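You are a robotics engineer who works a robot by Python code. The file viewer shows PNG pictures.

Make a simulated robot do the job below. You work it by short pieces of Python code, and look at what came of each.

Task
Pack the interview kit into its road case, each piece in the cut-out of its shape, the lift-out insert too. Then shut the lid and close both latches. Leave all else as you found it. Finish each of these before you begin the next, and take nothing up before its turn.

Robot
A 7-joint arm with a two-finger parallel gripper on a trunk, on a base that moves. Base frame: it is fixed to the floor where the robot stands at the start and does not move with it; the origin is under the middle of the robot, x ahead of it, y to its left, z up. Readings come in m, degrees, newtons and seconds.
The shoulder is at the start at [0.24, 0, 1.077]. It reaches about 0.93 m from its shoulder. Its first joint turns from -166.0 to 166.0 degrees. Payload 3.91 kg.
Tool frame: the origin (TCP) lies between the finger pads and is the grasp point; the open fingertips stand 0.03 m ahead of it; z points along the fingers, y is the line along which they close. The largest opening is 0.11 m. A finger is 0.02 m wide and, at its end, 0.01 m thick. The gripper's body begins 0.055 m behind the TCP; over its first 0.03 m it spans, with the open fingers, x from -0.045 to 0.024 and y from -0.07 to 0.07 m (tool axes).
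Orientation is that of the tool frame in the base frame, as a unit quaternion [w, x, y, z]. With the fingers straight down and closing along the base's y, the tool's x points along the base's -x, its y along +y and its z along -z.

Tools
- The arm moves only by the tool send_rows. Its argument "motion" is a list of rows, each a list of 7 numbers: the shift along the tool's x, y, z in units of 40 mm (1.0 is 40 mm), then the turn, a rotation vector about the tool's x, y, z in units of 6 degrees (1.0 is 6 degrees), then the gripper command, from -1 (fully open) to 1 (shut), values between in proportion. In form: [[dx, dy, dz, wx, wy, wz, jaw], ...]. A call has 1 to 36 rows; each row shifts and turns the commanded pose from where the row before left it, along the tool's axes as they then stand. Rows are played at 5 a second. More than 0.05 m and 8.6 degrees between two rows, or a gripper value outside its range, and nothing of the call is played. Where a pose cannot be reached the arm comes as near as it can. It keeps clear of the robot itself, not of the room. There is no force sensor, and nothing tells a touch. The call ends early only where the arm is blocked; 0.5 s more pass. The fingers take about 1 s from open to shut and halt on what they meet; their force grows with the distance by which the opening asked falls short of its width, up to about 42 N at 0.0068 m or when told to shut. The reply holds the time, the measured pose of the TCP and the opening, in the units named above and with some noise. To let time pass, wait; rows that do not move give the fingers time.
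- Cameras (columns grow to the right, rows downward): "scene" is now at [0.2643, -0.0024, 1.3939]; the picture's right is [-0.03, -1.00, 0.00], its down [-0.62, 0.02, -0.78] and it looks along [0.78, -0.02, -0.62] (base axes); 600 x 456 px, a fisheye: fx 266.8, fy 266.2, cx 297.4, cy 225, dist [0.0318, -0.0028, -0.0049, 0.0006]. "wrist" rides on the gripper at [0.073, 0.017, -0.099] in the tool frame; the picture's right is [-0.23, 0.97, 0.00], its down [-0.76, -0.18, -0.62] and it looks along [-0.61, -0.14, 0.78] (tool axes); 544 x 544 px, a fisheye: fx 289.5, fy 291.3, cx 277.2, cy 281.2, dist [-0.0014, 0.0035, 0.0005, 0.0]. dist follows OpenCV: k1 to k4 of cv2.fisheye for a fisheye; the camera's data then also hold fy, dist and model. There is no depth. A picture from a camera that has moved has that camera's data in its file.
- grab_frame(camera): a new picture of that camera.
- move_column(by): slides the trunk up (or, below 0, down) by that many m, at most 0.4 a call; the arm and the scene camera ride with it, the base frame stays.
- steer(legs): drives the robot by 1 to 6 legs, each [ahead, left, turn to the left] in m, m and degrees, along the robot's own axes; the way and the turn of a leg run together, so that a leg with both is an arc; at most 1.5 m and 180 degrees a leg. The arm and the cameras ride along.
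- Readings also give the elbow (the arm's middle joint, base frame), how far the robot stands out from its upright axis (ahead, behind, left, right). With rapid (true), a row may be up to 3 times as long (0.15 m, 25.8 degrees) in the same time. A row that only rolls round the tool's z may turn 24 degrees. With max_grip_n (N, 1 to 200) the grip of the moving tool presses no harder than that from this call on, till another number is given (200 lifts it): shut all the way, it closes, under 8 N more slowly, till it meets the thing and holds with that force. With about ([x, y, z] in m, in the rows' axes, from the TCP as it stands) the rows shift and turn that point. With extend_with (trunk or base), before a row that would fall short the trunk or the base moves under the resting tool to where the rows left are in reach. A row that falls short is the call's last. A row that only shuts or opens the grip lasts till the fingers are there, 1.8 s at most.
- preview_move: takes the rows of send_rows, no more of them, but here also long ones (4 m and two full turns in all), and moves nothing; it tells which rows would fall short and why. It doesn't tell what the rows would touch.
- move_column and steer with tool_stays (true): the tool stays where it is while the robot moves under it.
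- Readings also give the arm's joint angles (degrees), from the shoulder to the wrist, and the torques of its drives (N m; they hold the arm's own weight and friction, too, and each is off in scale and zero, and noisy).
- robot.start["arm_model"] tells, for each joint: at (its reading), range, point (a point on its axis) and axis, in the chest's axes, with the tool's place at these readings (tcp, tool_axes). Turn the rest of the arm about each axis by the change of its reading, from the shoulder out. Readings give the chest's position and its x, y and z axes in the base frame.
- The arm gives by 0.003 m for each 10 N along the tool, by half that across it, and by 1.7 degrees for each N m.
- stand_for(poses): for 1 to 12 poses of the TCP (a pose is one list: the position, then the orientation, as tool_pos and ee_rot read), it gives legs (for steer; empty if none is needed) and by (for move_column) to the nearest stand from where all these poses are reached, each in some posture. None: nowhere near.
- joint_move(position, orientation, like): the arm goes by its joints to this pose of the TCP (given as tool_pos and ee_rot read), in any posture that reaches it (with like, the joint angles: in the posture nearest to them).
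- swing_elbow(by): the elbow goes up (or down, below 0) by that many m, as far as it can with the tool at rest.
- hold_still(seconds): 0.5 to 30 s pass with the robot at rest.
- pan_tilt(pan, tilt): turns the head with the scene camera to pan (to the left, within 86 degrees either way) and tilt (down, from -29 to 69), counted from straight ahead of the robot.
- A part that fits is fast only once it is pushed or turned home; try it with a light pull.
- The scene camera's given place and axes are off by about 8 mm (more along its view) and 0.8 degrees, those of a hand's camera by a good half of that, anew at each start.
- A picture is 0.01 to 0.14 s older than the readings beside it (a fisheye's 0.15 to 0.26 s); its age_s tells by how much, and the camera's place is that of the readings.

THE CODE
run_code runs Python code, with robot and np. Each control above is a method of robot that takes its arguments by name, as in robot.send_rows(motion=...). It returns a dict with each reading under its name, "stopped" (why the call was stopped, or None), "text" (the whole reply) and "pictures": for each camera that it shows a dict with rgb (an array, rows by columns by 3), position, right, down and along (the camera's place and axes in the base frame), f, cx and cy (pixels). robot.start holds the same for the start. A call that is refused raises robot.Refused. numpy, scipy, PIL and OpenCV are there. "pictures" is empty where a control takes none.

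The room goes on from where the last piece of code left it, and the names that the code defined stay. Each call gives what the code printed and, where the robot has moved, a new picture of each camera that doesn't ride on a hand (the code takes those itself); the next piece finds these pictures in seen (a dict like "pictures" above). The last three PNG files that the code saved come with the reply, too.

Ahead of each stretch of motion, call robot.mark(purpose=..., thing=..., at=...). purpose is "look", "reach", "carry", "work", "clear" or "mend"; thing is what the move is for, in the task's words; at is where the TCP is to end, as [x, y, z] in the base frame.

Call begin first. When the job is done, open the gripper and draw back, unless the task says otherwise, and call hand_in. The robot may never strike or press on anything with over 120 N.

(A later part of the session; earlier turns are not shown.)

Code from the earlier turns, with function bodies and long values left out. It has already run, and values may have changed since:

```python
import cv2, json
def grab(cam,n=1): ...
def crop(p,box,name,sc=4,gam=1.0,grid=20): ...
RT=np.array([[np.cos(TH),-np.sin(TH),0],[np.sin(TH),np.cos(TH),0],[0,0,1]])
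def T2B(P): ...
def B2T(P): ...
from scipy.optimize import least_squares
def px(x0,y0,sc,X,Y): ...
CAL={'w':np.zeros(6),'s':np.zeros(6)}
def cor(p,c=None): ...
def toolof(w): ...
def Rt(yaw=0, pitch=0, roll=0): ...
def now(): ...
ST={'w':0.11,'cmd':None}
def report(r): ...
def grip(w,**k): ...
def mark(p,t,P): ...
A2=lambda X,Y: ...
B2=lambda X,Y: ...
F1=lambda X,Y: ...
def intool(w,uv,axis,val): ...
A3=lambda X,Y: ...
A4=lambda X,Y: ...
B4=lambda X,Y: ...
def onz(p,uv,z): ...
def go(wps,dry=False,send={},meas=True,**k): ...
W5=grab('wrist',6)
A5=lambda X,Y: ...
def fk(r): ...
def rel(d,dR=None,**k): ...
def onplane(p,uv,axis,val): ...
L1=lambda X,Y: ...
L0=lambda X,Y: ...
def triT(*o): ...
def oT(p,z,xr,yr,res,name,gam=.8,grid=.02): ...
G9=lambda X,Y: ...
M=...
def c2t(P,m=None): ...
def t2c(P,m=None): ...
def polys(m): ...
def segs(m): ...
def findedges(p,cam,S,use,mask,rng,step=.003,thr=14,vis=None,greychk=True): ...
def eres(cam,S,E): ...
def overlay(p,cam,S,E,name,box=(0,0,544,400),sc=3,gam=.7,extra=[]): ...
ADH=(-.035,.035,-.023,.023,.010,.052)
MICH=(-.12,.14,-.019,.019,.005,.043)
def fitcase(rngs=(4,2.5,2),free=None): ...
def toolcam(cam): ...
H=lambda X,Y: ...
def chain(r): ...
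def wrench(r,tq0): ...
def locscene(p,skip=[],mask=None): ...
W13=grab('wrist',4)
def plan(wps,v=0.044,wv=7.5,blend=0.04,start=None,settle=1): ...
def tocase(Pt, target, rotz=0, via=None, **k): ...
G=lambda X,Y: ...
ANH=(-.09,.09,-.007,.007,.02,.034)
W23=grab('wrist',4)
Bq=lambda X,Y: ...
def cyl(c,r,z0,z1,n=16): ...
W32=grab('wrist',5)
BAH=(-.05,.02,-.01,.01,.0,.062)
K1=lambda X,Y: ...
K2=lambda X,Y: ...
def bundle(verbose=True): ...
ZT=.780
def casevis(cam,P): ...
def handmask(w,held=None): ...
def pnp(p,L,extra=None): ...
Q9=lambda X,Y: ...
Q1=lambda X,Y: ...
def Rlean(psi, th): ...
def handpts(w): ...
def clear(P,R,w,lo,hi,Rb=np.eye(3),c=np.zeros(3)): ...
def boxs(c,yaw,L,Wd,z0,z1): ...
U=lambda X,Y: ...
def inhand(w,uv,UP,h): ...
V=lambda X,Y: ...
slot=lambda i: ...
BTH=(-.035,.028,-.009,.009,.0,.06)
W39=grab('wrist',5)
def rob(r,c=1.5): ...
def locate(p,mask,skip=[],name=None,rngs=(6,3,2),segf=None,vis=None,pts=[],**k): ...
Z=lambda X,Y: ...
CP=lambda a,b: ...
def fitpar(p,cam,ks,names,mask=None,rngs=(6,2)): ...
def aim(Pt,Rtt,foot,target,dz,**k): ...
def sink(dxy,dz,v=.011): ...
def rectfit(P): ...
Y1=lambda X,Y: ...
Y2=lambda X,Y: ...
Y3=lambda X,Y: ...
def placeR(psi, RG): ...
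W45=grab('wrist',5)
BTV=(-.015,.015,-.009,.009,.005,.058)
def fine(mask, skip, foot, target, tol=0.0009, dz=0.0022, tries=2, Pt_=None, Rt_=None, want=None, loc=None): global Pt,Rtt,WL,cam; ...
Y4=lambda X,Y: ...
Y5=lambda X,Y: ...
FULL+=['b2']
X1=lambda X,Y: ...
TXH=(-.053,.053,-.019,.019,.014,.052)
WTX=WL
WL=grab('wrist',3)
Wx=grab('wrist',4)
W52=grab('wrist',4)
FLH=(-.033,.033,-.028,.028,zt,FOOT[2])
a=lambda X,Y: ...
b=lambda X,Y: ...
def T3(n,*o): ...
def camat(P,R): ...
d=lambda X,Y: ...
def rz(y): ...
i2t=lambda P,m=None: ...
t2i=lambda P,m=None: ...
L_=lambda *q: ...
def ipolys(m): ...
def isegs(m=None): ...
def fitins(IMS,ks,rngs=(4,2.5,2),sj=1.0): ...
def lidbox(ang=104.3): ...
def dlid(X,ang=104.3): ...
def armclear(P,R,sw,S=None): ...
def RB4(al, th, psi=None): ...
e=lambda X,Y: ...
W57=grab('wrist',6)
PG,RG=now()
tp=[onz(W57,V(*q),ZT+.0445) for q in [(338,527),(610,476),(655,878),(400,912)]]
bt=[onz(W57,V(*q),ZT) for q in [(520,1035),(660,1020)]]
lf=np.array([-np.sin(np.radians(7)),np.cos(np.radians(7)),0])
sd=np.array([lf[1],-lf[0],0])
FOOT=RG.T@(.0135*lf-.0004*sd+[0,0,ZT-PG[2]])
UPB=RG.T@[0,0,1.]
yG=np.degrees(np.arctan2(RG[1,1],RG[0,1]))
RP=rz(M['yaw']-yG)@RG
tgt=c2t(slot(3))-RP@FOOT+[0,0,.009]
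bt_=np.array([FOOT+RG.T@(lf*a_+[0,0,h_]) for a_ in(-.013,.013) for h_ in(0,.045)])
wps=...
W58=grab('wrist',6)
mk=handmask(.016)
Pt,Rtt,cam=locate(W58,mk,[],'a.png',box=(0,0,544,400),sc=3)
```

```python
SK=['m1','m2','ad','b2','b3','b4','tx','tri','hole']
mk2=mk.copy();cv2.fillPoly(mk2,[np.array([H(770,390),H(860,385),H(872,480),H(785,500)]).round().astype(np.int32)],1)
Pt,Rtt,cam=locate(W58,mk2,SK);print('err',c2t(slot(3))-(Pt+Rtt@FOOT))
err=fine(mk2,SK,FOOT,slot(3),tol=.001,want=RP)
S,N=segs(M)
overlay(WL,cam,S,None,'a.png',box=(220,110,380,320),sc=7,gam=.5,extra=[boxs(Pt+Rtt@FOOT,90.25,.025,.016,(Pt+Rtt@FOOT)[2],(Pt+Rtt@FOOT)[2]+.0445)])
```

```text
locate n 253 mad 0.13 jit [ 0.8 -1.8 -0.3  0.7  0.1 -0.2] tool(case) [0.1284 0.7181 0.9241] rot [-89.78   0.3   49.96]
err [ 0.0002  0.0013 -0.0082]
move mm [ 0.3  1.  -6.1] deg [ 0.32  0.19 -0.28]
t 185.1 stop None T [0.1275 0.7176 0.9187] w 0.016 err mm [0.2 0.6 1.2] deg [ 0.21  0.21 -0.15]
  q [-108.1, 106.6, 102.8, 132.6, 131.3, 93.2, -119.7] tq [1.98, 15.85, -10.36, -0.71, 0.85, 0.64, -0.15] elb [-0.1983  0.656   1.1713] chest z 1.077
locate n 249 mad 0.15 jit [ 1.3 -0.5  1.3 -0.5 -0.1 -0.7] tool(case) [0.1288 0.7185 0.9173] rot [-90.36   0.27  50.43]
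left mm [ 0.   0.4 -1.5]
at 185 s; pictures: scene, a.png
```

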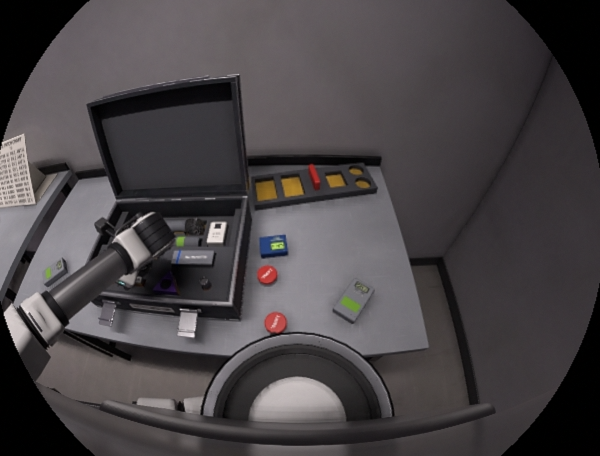

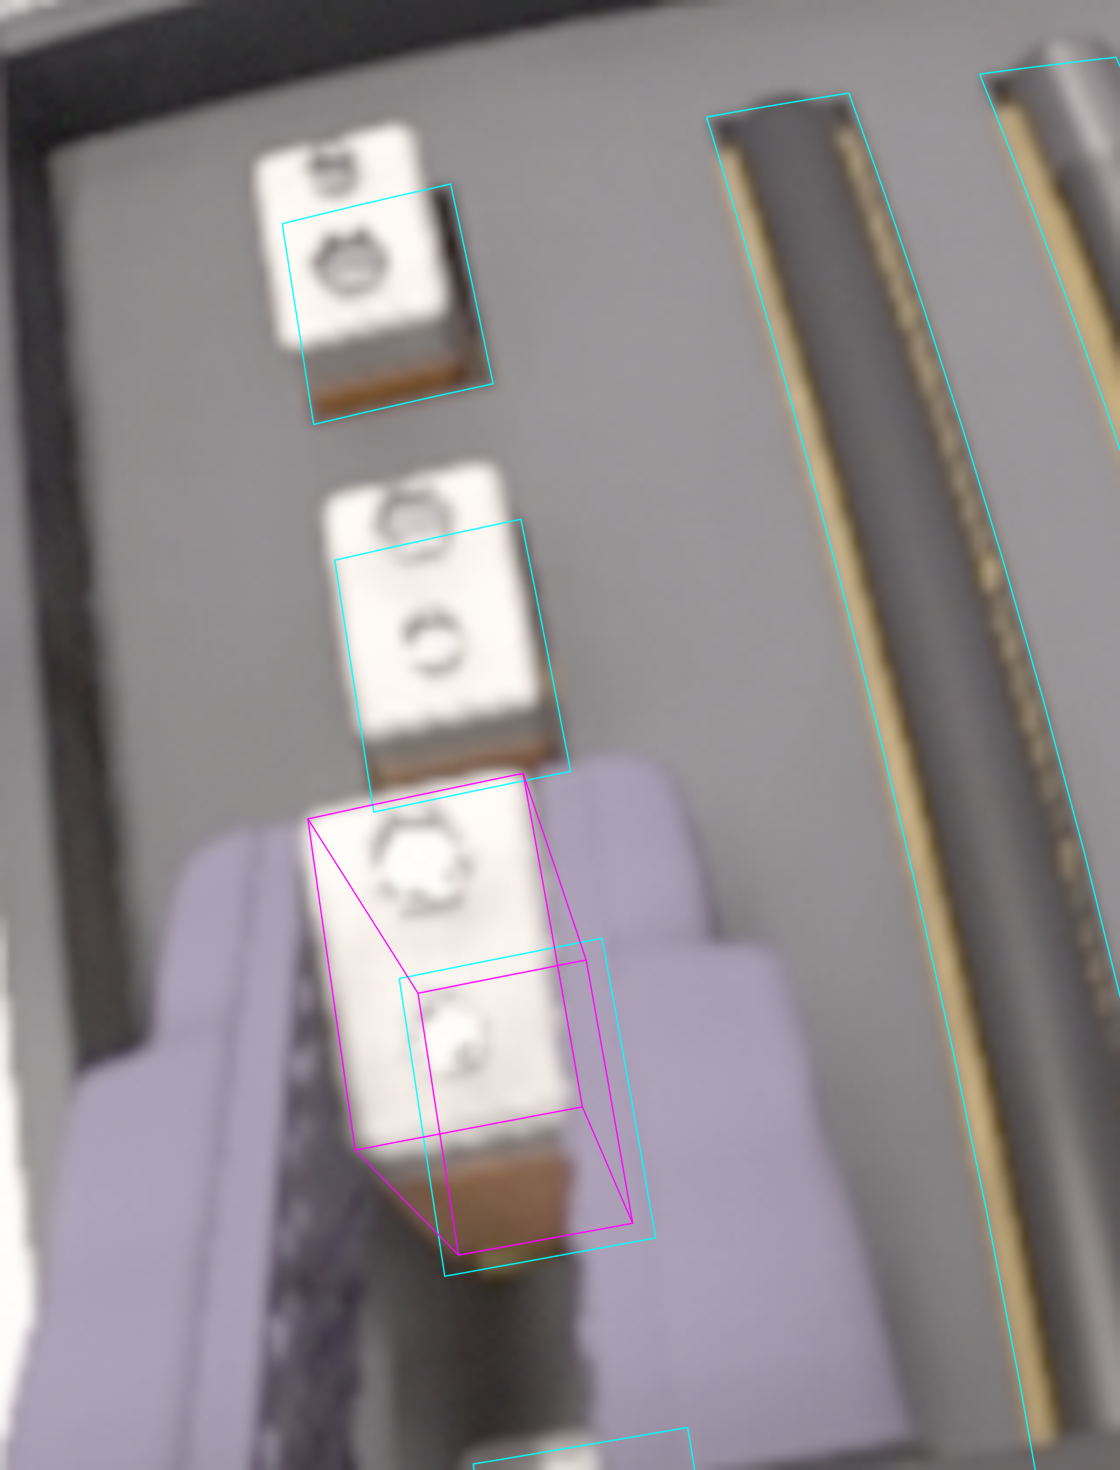

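```python
sink([.0004,.0003],.0205,v=.008)
W59=grab('wrist',4)
Pt,Rtt,cam=locate(W59,mk2,SK);print('foot',t2c(Pt+Rtt@FOOT)-slot(3))
overlay(W59,cam,S,None,'a.png',box=(220,110,380,320),sc=6,gam=.5,extra=[boxs(Pt+Rtt@FOOT,90.25,.025,.016,(Pt+Rtt@FOOT)[2],(Pt+Rtt@FOOT)[2]+.0445)])
```

```text
t 186.1 stop None T [0.129  0.719  0.8973] w 0.016 err mm [ 1.2  1.1 -1. ] deg [-0.05 -0.08  0.01]
  q [-106.9, 104.8, 105.9, 131.9, 134.1, 93.1, -121.1] tq [1.63, 16.35, -10.69, -0.06, 0.86, 0.48, -0.13] elb [-0.1925  0.6628  1.1589] chest z 1.077
locate n 253 mad 0.16 jit [ 0.5 -0.1  0.6 -0.7 -0.1 -0.8] tool(case) [0.1297 0.7195 0.8965] rot [-90.29   0.24  50.37]
foot [ 0.0009  0.0005 -0.0192]
at 186 s; pictures: scene, a.png
```

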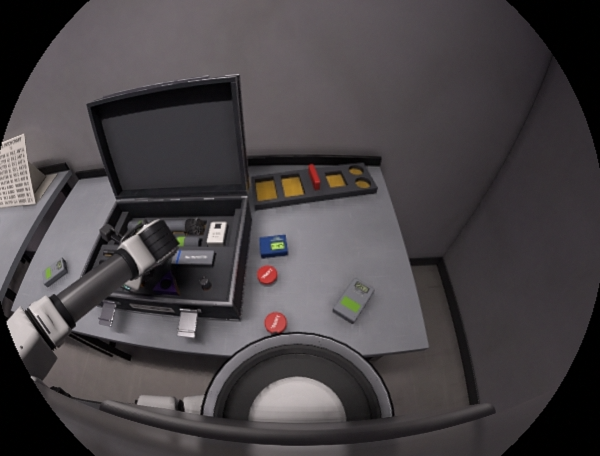

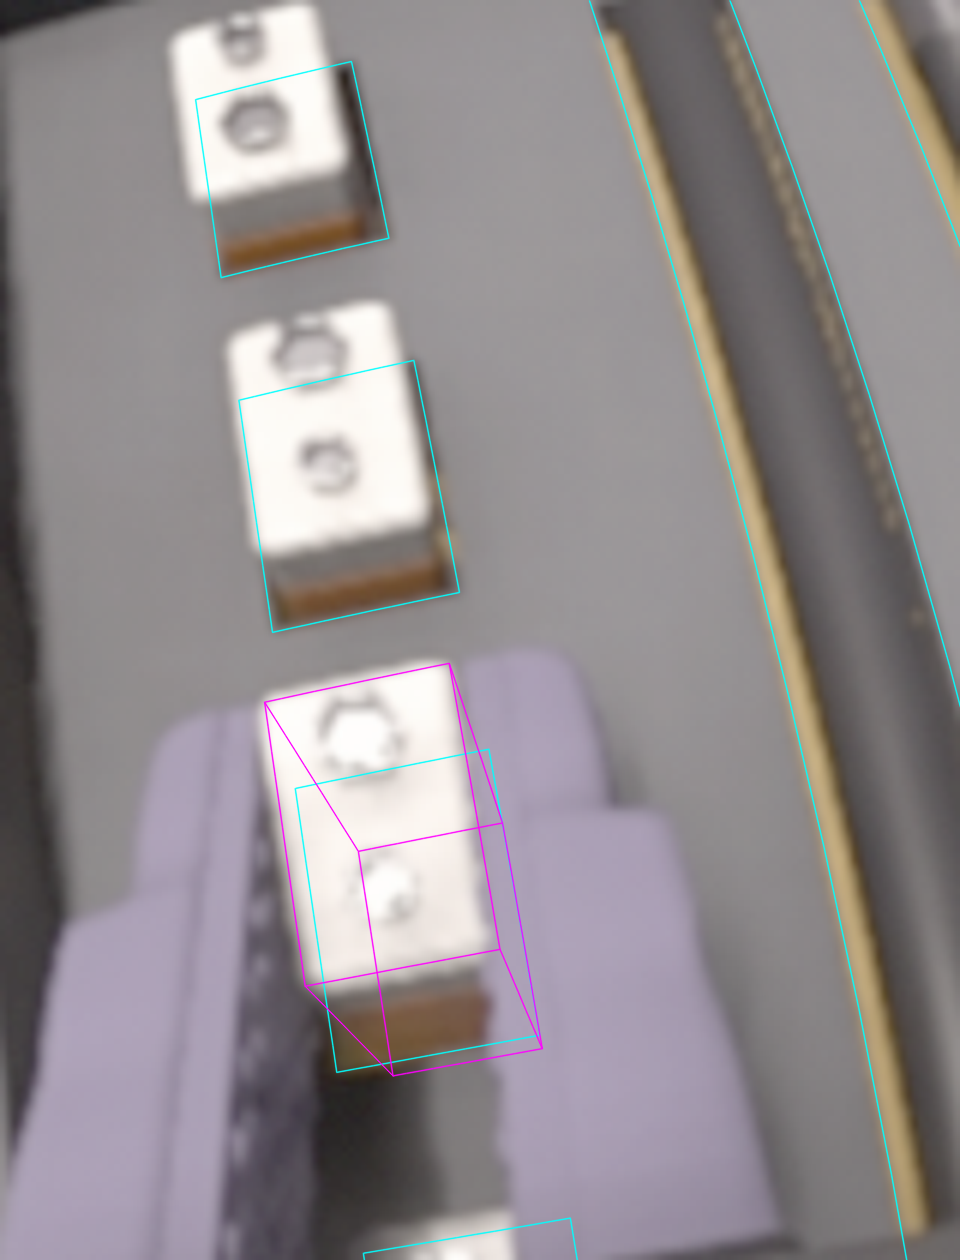

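```python
for n in ['W5','W6','W7','W9','W10','W13','W15','W17','W19','W20','W23','W25','W29','W32','W39','W40','W45','W49','WTX','W52','W58']:
    p_=globals()[n]
    try:
        P_,R_=toolof(p_);print(n,B2T(P_),'cam',B2T(cor(p_)['position']),'yaw %.0f'%np.degrees(np.arctan2(-(RT.T@R_)[1,0],-(RT.T@R_)[0,0])))
    except Exception as ex:print(n,ex)
crop(W58,(370,60,544,200),'a.png',8,.5)
crop(Wx,(0,40,200,360),'b.png',5,.5)
```

```text
W5 [0.3036 0.5329 0.8699] cam [0.2255 0.547  0.9769] yaw 1
W6 [0.3046 0.53   0.8649] cam [0.2266 0.5442 0.972 ] yaw 1
W7 [0.3028 0.5298 0.8466] cam [0.2247 0.544  0.9536] yaw 0
W9 [0.3396 1.1084 0.9286] cam [0.3266 1.0305 1.0358] yaw 91
W10 [0.342  1.1028 0.8216] cam [0.3268 1.0221 0.9265] yaw 90
W13 [0.2729 0.7124 0.8457] cam [0.2583 0.6348 0.9531] yaw 90
W15 [0.4343 1.0954 0.8236] cam [0.4489 1.17   0.9331] yaw -90
W17 [0.3316 0.6926 0.8467] cam [0.3167 0.6135 0.9529] yaw 90
W19 [0.4616 1.0007 0.9752] cam [0.5394 0.9855 1.0823] yaw 180
W20 [0.5309 1.066  0.8695] cam [0.498  0.9936 0.9764] yaw 76
W23 [0.2069 0.7559 0.8962] cam [0.1926 0.6781 1.0035] yaw 91
W25 [0.2302 0.934  0.8612] cam [0.1525 0.9444 0.969 ] yaw 3
W29 [0.4284 0.9204 0.8619] cam [0.4142 0.9521 0.9906] yaw 90
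W32 [0.1384 0.5288 0.9433] cam [0.1318 0.5635 1.0718] yaw 75
W39 [0.1272 0.7059 0.9225] cam [0.1125 0.7151 1.0546] yaw 90
W40 [0.128  0.7085 0.9196] cam [0.1128 0.7174 1.0517] yaw 90
W45 [0.1284 0.8239 0.9262] cam [0.1146 0.7459 1.0333] yaw 90
W49 [0.2688 0.266  0.8307] cam [0.1906 0.2537 0.938 ] yaw 20
WTX [0.1978 0.5559 0.9244] cam [0.1829 0.4782 1.0317] yaw 90
W52 [0.1298 0.6041 0.9343] cam [0.1158 0.526  1.0413] yaw 91
W58 [0.127  0.7161 0.9236] cam [0.142  0.6843 1.0522] yaw -89
at 186 s; pictures: a.png, b.png
```

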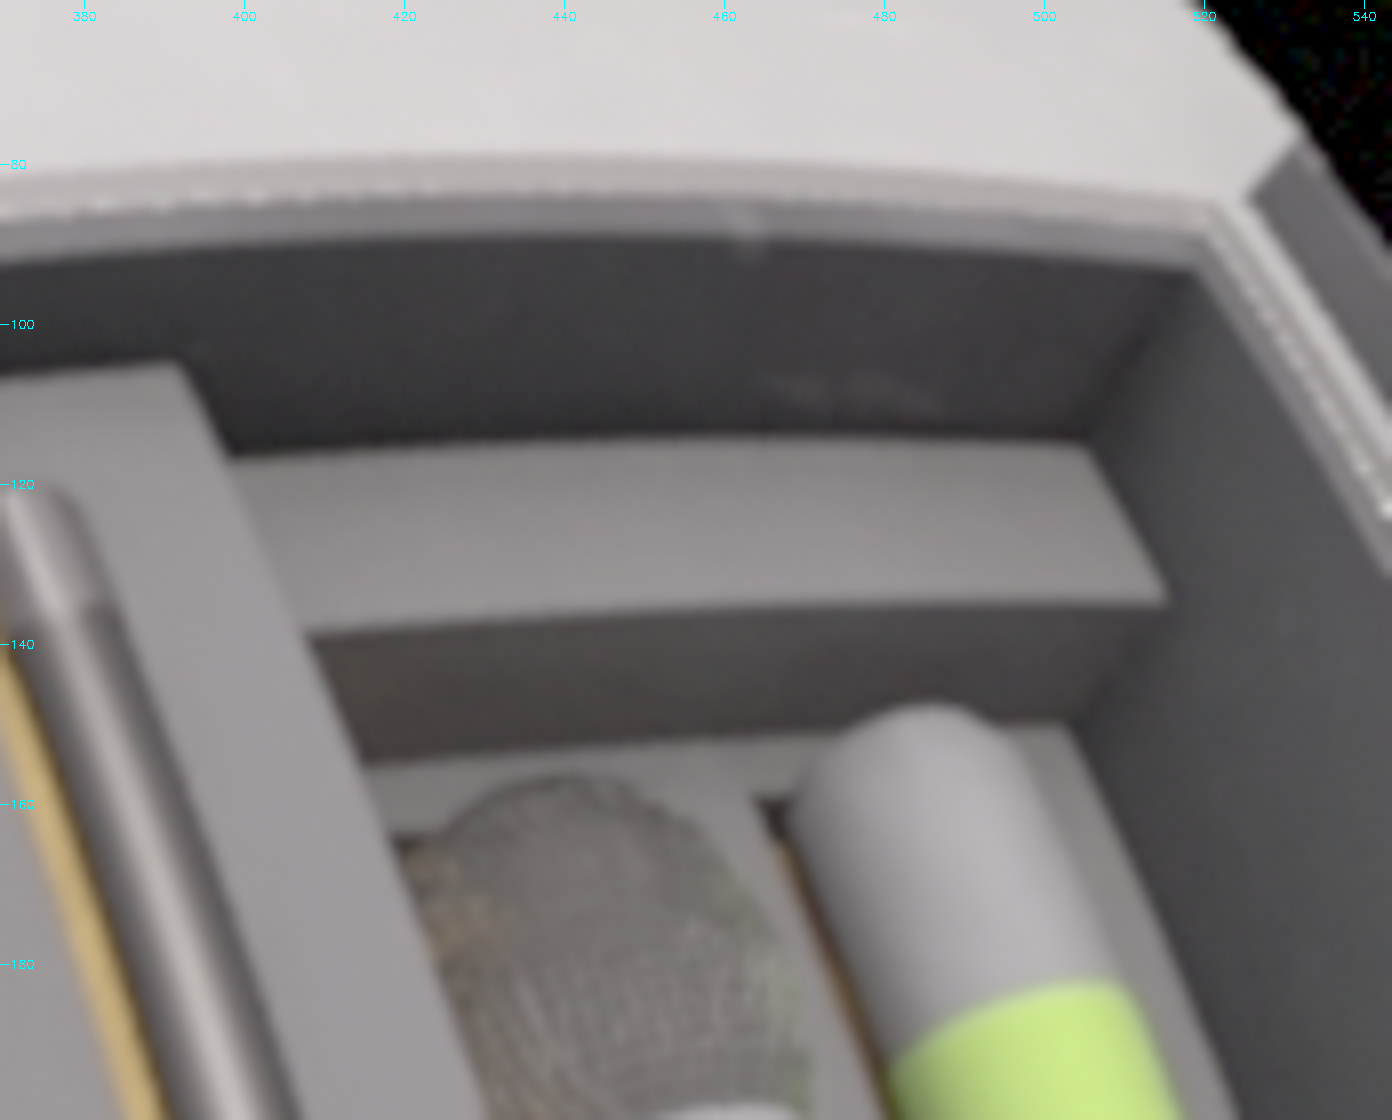

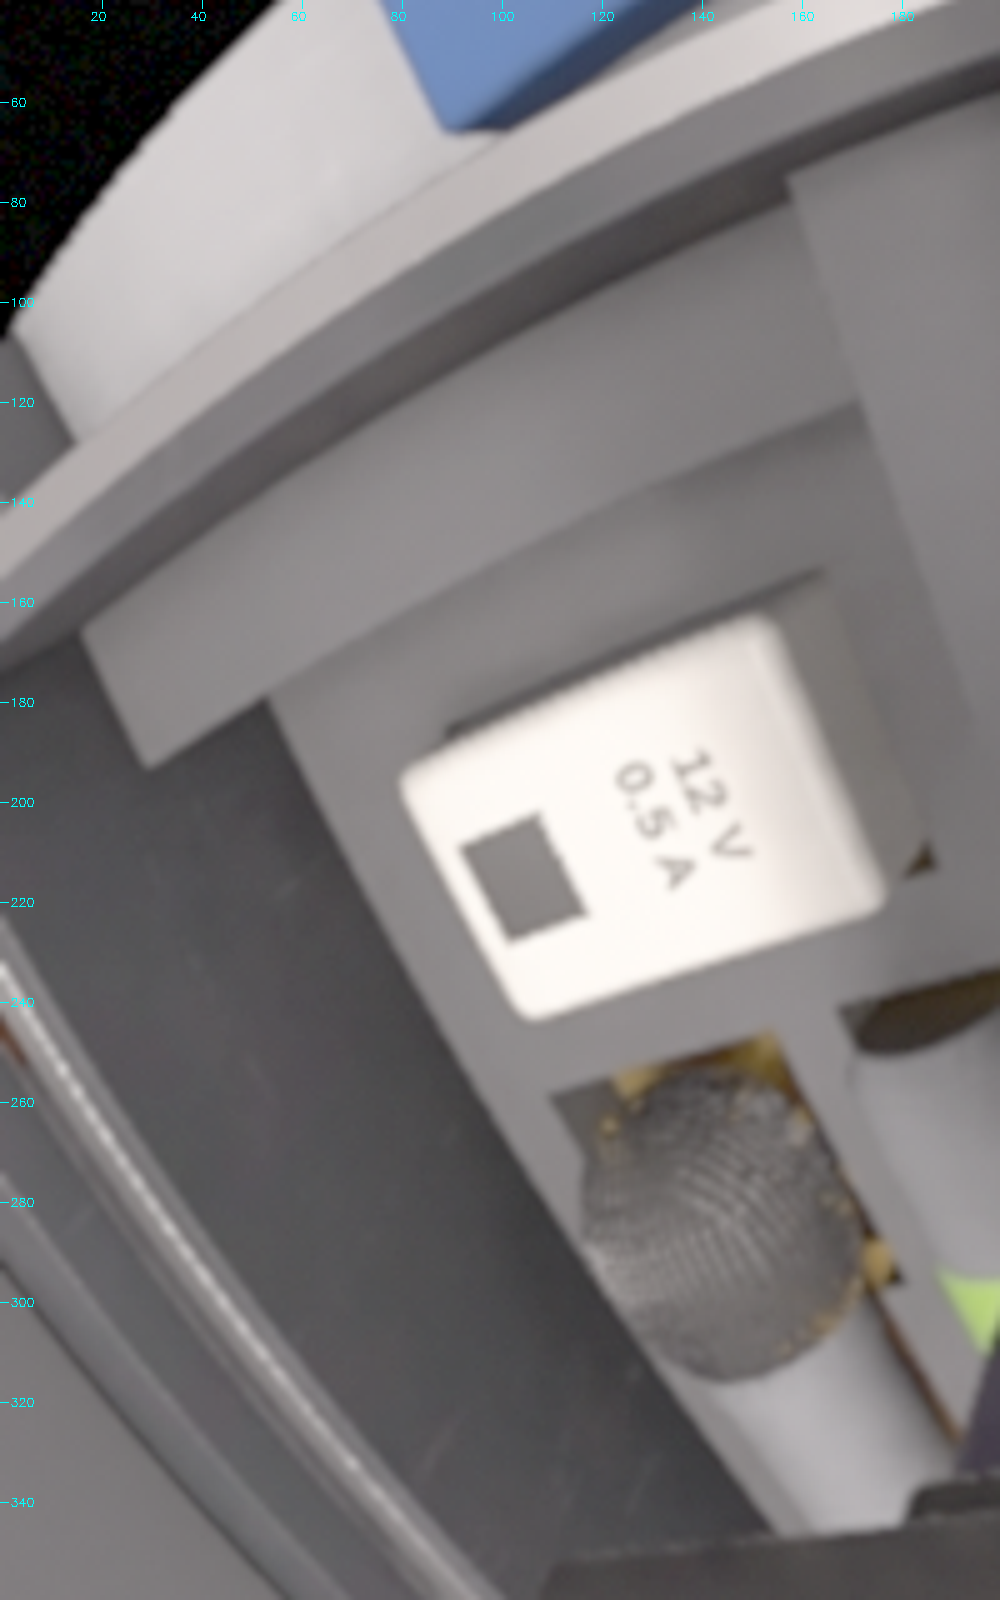

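```python
M.update(ZG=.847,ZR=.8855,gb=.372,gf=.092,gl=.860,gr=.462,ll=.838,lr=.485,rb=.374,rf=.089,rl=.863,rr=.459)
def wsegs(m):
    g=type('g',(),m);L=[]
    add=lambda n,p,q,z:L.append((n,[[*p,z],[*q,z]]))
    add('gL',(g.fb+.015,g.gl),(g.gb,g.gl),g.ZG);add('gLi',(g.fb+.015,g.ll),(g.gb,g.ll),g.ZG);add('gLb',(g.gb,g.gl),(g.gb,g.ll),g.ZG)
    add('gR',(g.gb,g.gr),(g.fb+.015,g.gr),g.ZG);add('gRi',(g.gb,g.lr),(g.fb+.015,g.lr),g.ZG);add('gRb',(g.gb,g.lr),(g.gb,g.gr),g.ZG)
    add('lb',(g.gb,g.ll-.02),(g.gb,g.lr+.02),g.ZL)
    add('fL',(g.gf,g.gl),(g.fb,g.gl),g.ZF);add('fR',(g.fb,g.gr),(g.gf,g.gr),g.ZF);add('fF',(g.gf,g.gr),(g.gf,g.gl),g.ZF)
    add('rL',(g.rb,g.rl),(g.rf,g.rl),g.ZR);add('rR',(g.rf,g.rr),(g.rb,g.rr),g.ZR);add('rB',(g.rb,g.rr),(g.rb,g.rl),g.ZR);add('rF',(g.rf,g.rl),(g.rf,g.rr),g.ZR)
    return T2B(c2t(np.array([x[1] for x in L]),m)),[x[0] for x in L]
def asegs(m=None):
    m=m or M;a_,b_=segs(m),wsegs(m);return np.concatenate([a_[0],b_[0]]),a_[1]+b_[1]
def wvis(cam,P):
    o=B2T(cam['position']);q=B2T(P)
    if q[2]>.88:return True
    x=t2c(q+(o-q)*(.8855-q[2])/(o[2]-q[2]))
    if not(.091<x[0]<.373 and .461<x[1]<.862):return False
    if q[2]<.86:
        x=q+(o-q)*(.866-q[2])/(o[2]-q[2])
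        if x[0]<.238:return False
    return True
# quick hand picks first
A_=lambda X,Y:px(370,60,8,X,Y);B_=lambda X,Y:px(0,40,5,X,Y)
_,_,c58=locate(W58,mk2,SK);_,_,cx=locate(Wx,handmask(.0374,TXH),['ad','m1','m2','tx','hole'])
for n,c_,uv,z in [('ledge LB',c58,A_(1088,445),.847),('ledge LBi',c58,A_(1168,603),.847),('foam L',c58,A_(180,360),M['ZF']),('rim LB',c58,A_(1195,272),.8855),('low LB',c58,A_(1065,725),M['ZL']),('foam LF',c58,H(695,405),M['ZF']),('rim LF',c58,H(668,352),.8855),('ledge RB',cx,B_(80,630),.847),('ledge RBi',cx,B_(148,768),.847),('foam R',cx,B_(788,175),M['ZF']),('foam RF',cx,px(0,0,2,890,55),M['ZF']),('rim RF',cx,px(0,0,2,935,45),.8855)]:print(n,t2c(onz(c_,uv,z)))
```

```text
locate n 253 mad 0.13 jit [ 0.8 -1.8 -0.3  0.7  0.1 -0.2] tool(case) [0.1284 0.7181 0.9241] rot [-89.78   0.3   49.96]
locate n 43 mad 0.11 jit [ 0.   2.2 -1.6 -1.4  0.7 -0.4] tool(case) [0.1947 0.5609 0.9005] rot [90.35 -0.09  0.11]
ledge LB [0.3751 0.8612 0.847 ]
ledge LBi [0.3732 0.8349 0.847 ]
foam L [0.2351 0.8605 0.8655]
rim LB [0.3697 0.8577 0.8855]
low LB [0.3747 0.8368 0.8148]
foam LF [0.0933 0.8587 0.8655]
rim LF [0.0923 0.8628 0.8855]
ledge RB [0.3736 0.4601 0.847 ]
ledge RBi [0.3731 0.4849 0.847 ]
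foam R [0.234  0.46   0.8655]
foam RF [0.0938 0.4605 0.8655]
rim RF [0.0936 0.4601 0.8855]
at 186 s; pictures: none, as the robot has not moved
```

```python
M.update(gb=.3738,gf=.0935,gl=.8605,gr=.4602,ll=.8355,lr=.485,ZR=.881,rb=.375,rf=.0915,rl=.862,rr=.459)
LAT=lambda:['ad','m1','m2','b1','b2','b3','b4','tx','tri','hole']
IMC=[(W58,mk2,[n for n in LAT() if n!='b1']),(W59,mk2,[n for n in LAT() if n!='b1']),(Wx,handmask(.0374,TXH),['ad','m1','m2','tx','hole','b4']),(WTX,handmask(.0374,TXH),['ad','m1','m2','hole','b4']),(W52,handmask(.052,FLH),['ad','m1','m2','tx','hole','b4']),(W45,handmask(.016,BTV),['ad','m1','m2','b4']),(W23,handmask(.012,ANH),['ad','m1','m2']),(W32,handmask(.02,BAH),['ad','m1','m2']),(W39,handmask(.016,BTH),['ad','m1','m2']),(W5,handmask(.046,ADH),['ad']),(W13,handmask(.036,MICH),['ad','m1'])]
ks=['ZG','ZR','gb','gf','gl','gr','ll','lr','rb','rf','rl','rr']
Jc=np.zeros((len(IMC),6));nc=len(segs(M)[1])
def edges2(p,cam,mk,skip,rng,m=None):
    S,N=asegs(m);u1=[i<nc and n not in skip for i,n in enumerate(N)];u2=[i>=nc and n not in skip for i,n in enumerate(N)]
    return np.concatenate([findedges(p,cam,S,u1,mk,rng,vis=casevis),findedges(p,cam,S,u2,mk,rng,thr=9,vis=wvis,greychk=False,step=.004)])
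x0=np.array([M[k] for k in ks])
for rng in(3.5,2,1.5):
    Ec=[edges2(p,cor(p,CAL['w']+j),mk_,sk_,rng) for (p,mk_,sk_),j in zip(IMC,Jc)]
    def f(x):
        S=asegs({**M,**dict(zip(ks,x))})[0];JJ=x[len(ks):].reshape(-1,6)
        return np.concatenate([rob(eres(cor(p,CAL['w']+j),S,E)/.5)*.4 for (p,_,_),j,E in zip(IMC,JJ,Ec)]+[(JJ/[.001,.001,.001,.0015,.0015,.0015]).ravel(),(x[:len(ks)]-x0)/.005])
    x=least_squares(f,np.r_[[M[k] for k in ks],Jc.ravel()],x_scale=.001,max_nfev=15).x
    M.update(zip(ks,map(float,x)));Jc=x[len(ks):].reshape(-1,6)
print({k:round(M[k],4) for k in ks});print(np.round(Jc*1e3,1))
S,N=asegs()
for (p,_,_),j,E in zip(IMC,Jc,Ec):
    r=eres(cor(p,CAL['w']+j),S,E);nm=np.array(N)[E[:,0].astype(int)]
    print({n:(int((nm==n).sum()),round(float(np.median(r[nm==n])),1)) for n in wsegs(M)[1] if (nm==n).sum()>2})
for i,n in zip((0,3,9),'abc'):overlay(IMC[i][0],cor(IMC[i][0],CAL['w']+Jc[i]),S,Ec[i],n+'.png',box=(0,0,544,400),sc=3,gam=.55)
```

```text
{'ZG': 0.8475, 'ZR': 0.8844, 'gb': 0.3738, 'gf': 0.0936, 'gl': 0.8596, 'gr': 0.4598, 'll': 0.8343, 'lr': 0.4845, 'rb': 0.3781, 'rf': 0.0917, 'rl': 0.8595, 'rr': 0.4595}
[[ 0.8 -1.8 -0.5  0.5 -0.8  0.5]
 [ 0.6  0.3  0.  -0.9 -1.6 -0.3]
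 [ 0.2  2.1 -1.5  0.3  0.3  0.5]
 [-0.8 -0.4  0.7  0.  -0.   0.8]
 [ 0.   1.1 -2.1  0.2 -0.9  0.6]
 [-1.1  0.9 -0.7 -0.  -0.1 -0.8]
 [-0.  -0.9  0.9 -1.5 -1.   0.2]
 [ 0.3  1.4 -1.1 -1.2  0.1 -0.3]
 [-0.8 -1.4 -1.6  0.1  0.5 -0.8]
 [-0.2 -0.7  1.7 -0.6  0.2  0.4]
 [-0.5  0.   0.3 -0.1 -0.9 -0.7]]
{'gL': (31, 0.2), 'gLi': (31, 0.0), 'gLb': (6, -0.4), 'lb': (22, 0.2), 'fL': (35, -0.0), 'fF': (22, 0.5), 'rL': (71, 0.1), 'rB': (8, -0.0), 'rF': (27, 0.3)}
{'gL': (31, 0.2), 'gLi': (31, -0.0), 'gLb': (6, -0.3), 'lb': (10, 0.5), 'fL': (35, -0.0), 'fF': (29, -0.3), 'rL': (65, -0.0), 'rF': (35, 0.2)}
{'gR': (31, -0.2), 'gRi': (30, 0.3), 'gRb': (6, -1.2), 'lb': (43, 0.1), 'fR': (35, -0.1), 'fF': (42, 0.1), 'rR': (60, -0.0), 'rB': (32, -0.0), 'rF': (37, -0.0)}
{'gR': (31, -0.2), 'gRi': (30, 0.4), 'gRb': (6, -1.0), 'lb': (47, 0.1), 'fR': (35, -0.1), 'fF': (47, 0.3), 'rR': (71, -0.0), 'rB': (41, -0.1), 'rF': (43, 0.0)}
{'gR': (23, 0.0), 'gRi': (28, -0.2), 'lb': (63, 0.2), 'fR': (20, 0.2), 'fF': (27, -0.2), 'rR': (24, 0.0), 'rB': (41, 0.3), 'rF': (29, -0.1)}
{'gL': (30, -0.1), 'gLi': (30, 0.0), 'gLb': (6, -0.5), 'lb': (33, 0.1), 'fL': (14, -0.2), 'fF': (39, 1.1), 'rL': (51, -0.1), 'rB': (18, 0.2), 'rF': (38, 0.0)}
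{'gLi': (13, -0.0), 'lb': (53, -0.0), 'fF': (41, 0.1), 'rB': (30, 0.1), 'rF': (35, -0.2)}
{'gR': (31, 0.4), 'gRi': (31, -0.1), 'gRb': (6, -0.5), 'fR': (24, 0.3), 'fF': (20, -0.4), 'rR': (63, 0.1), 'rB': (24, 0.0), 'rF': (26, -0.0)}
{'gR': (31, 0.6), 'gRi': (31, -0.1), 'gRb': (6, -0.4), 'lb': (63, 0.3), 'fR': (35, 0.4), 'fF': (68, -0.2), 'rR': (67, 0.1), 'rB': (93, 0.1), 'rF': (66, 0.1)}
{'gR': (21, 0.3), 'gRi': (13, -0.3), 'lb': (38, -0.1), 'fR': (14, -0.1), 'rR': (32, -0.0), 'rB': (8, -0.6)}
{'lb': (50, -0.3), 'fF': (7, 0.9), 'rB': (18, -1.0)}
at 186 s; pictures: a.png, b.png, c.png
```

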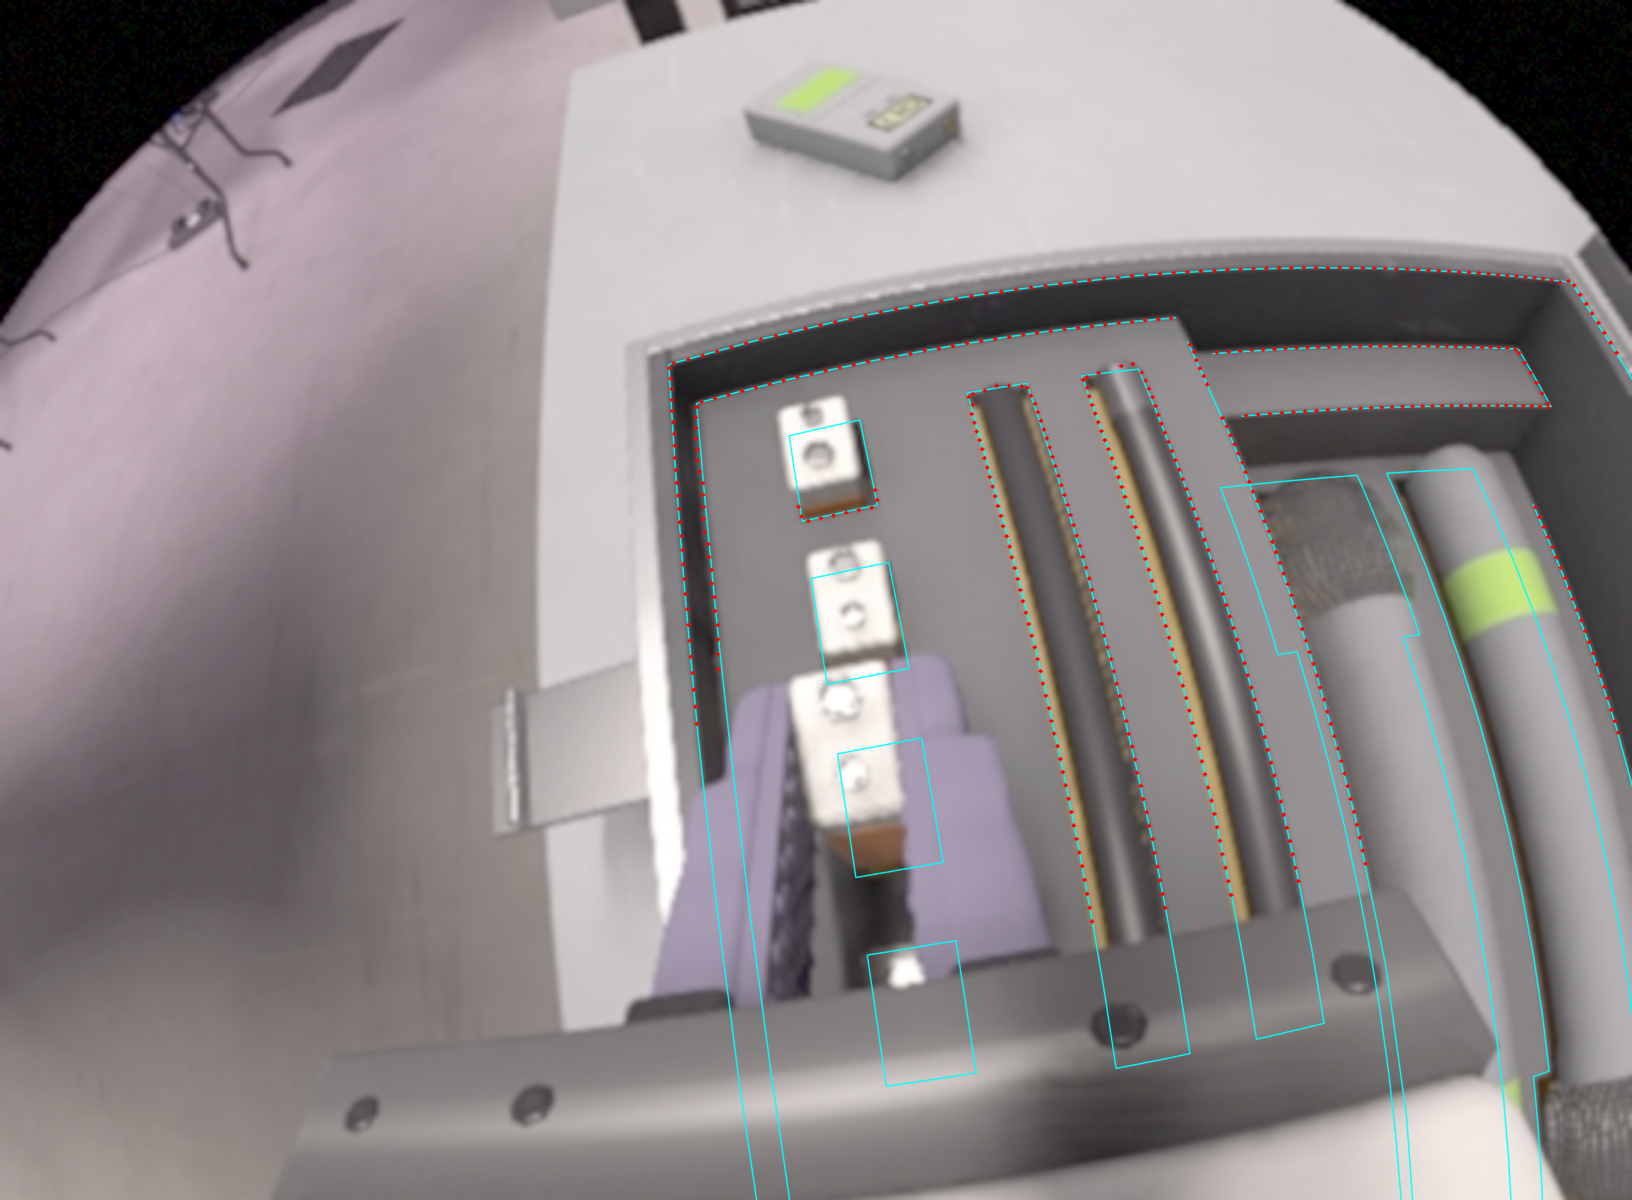

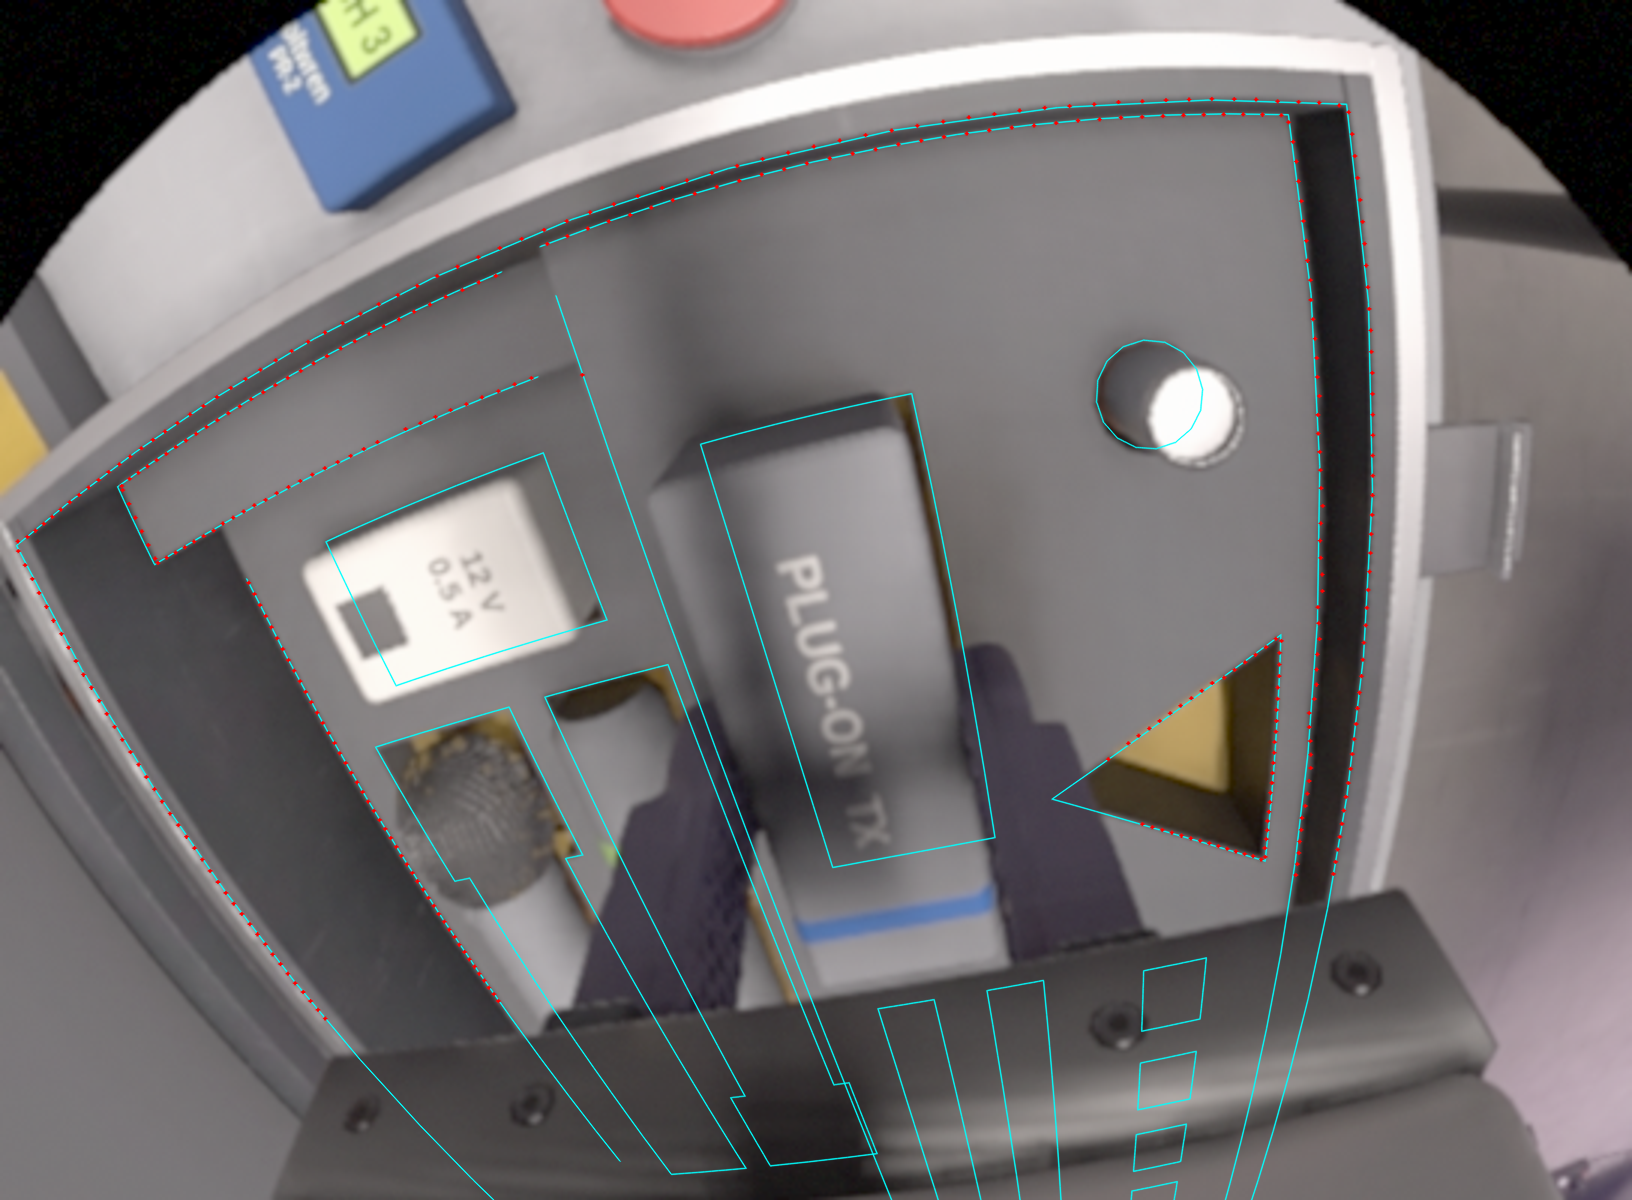

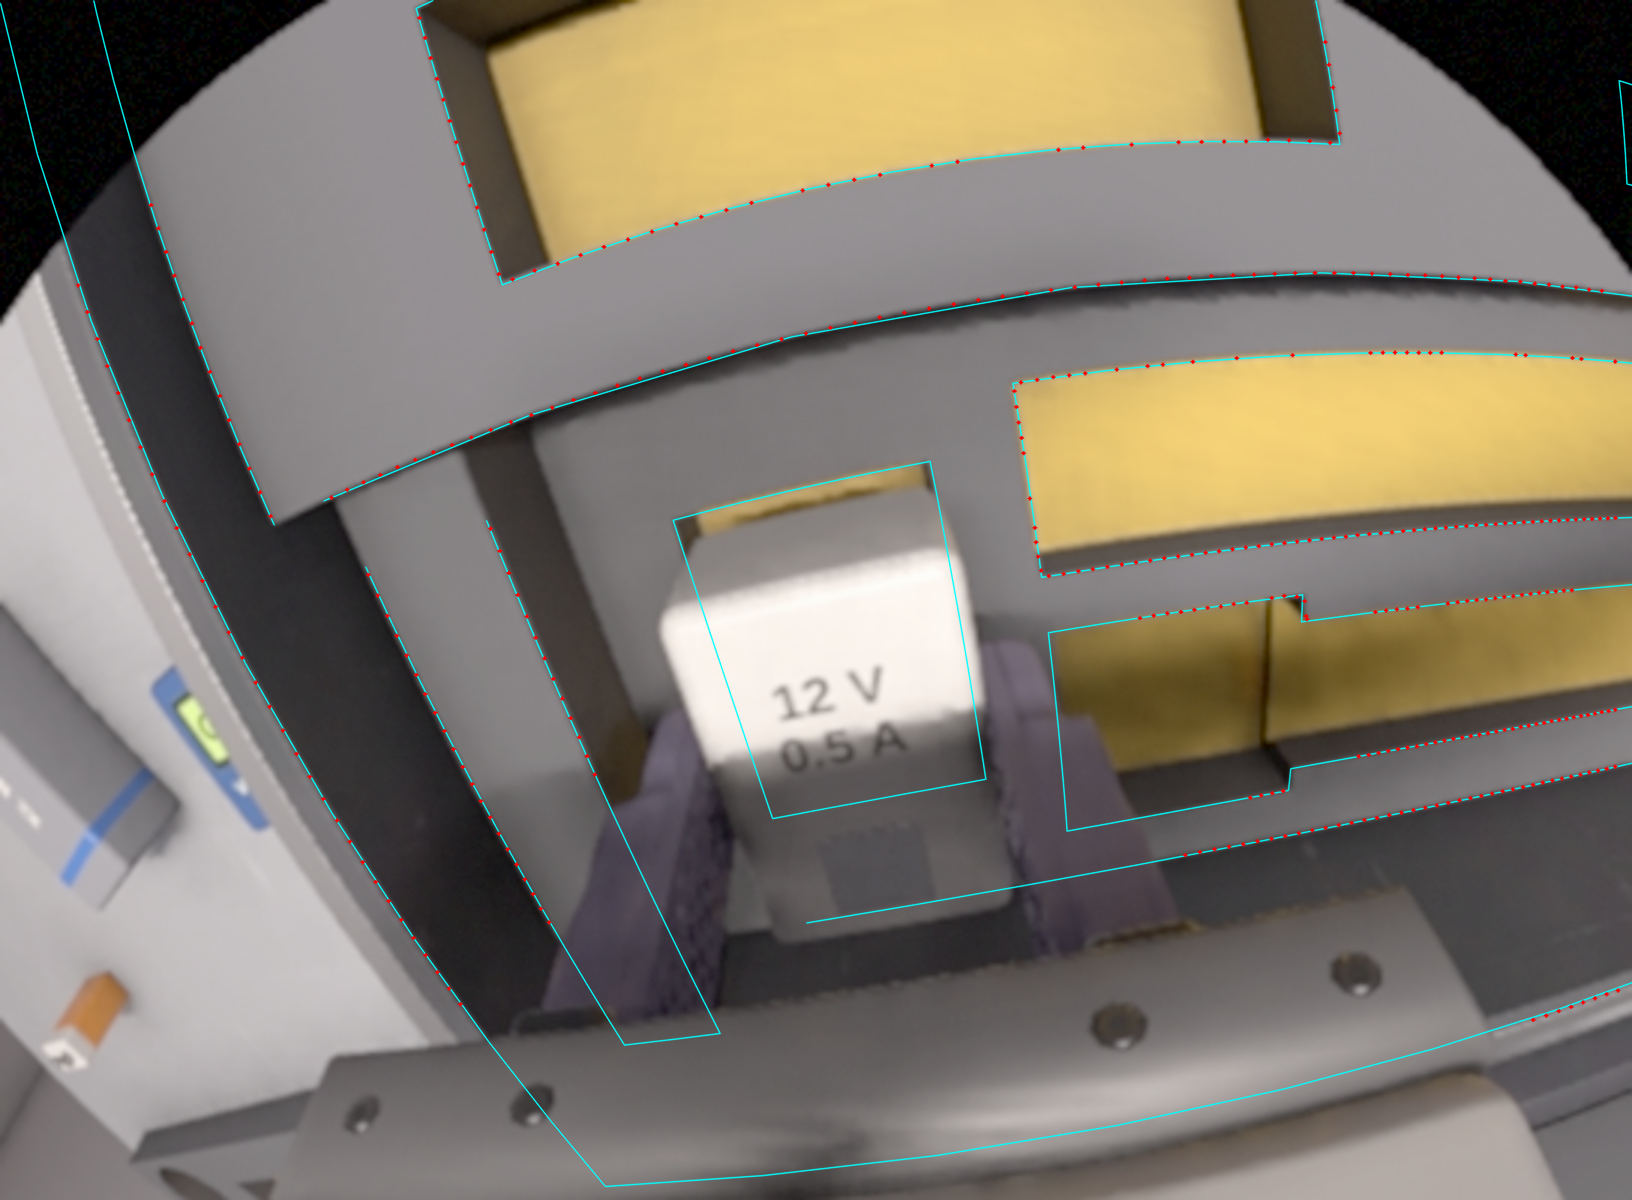

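```python
M.update(rb=.3738,rf=.0925)
P,R=now()
RI=Rt(191.15);PH=np.array([0.5295,0.2646,0.885])
wps=[(P+[0,-.008,.035],R,0.028),(np.array([.135,.68,.965]),RB4(0,40),0.03),(np.array([.22,.45,.965]),RB4(0,8,245),0.04),(np.array([.37,.27,.94]),Rt(208),0.04),(PH+[-.01,0,.015],RI,0.04),(PH,RI,0.04)]
go(wps,dry=True,blend=.05)
print(min(dlid(handpts(.04)@Rk.T+Pk).min() for Pk,Rk in ST['poses']))
mark('clear','battery',P+[0,-.008,.035])
grip(0.028);FULL.append('b3')
W60=grab('wrist',3);crop(W60,(220,110,380,320),'b.png',4,.6)
mark('reach','lift-out insert',[0.5295,0.2646,0.84])
go(wps,blend=.05)
W61=grab('wrist',6);crop(W61,(0,0,544,400),'a.png',3,.7)
S16=grab('scene',4);crop(S16,(70,170,260,340),'c.png',6,.8)
```

```text
21 every row is in reach
0.06333347873108623
t 186.9 stop None T [0.1292 0.719  0.8973] w 0.0281 err mm [ 1.3  1.1 -0.9] deg [-0.07 -0.09 -0.01]
  q [-106.9, 104.8, 105.8, 132.0, 134.1, 93.1, -121.1] tq [1.62, 16.84, -10.55, -0.09, 0.84, 0.56, -0.14] elb [-0.1925  0.6628  1.1589] chest z 1.077
t 191.2 stop None T [0.5293 0.2644 0.8841] w 0.04 err mm [-0.2 -0.2 -0.9] deg [-0.13  0.28  0.16]
  q [-26.3, 92.2, 91.7, 60.5, 87.0, 89.8, -45.9] tq [1.08, 26.52, -10.03, 0.64, 0.24, -0.17, -0.18] elb [0.214  0.4386 1.0893] chest z 1.0765
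at 191 s; pictures: scene, b.png, a.png, c.png
```

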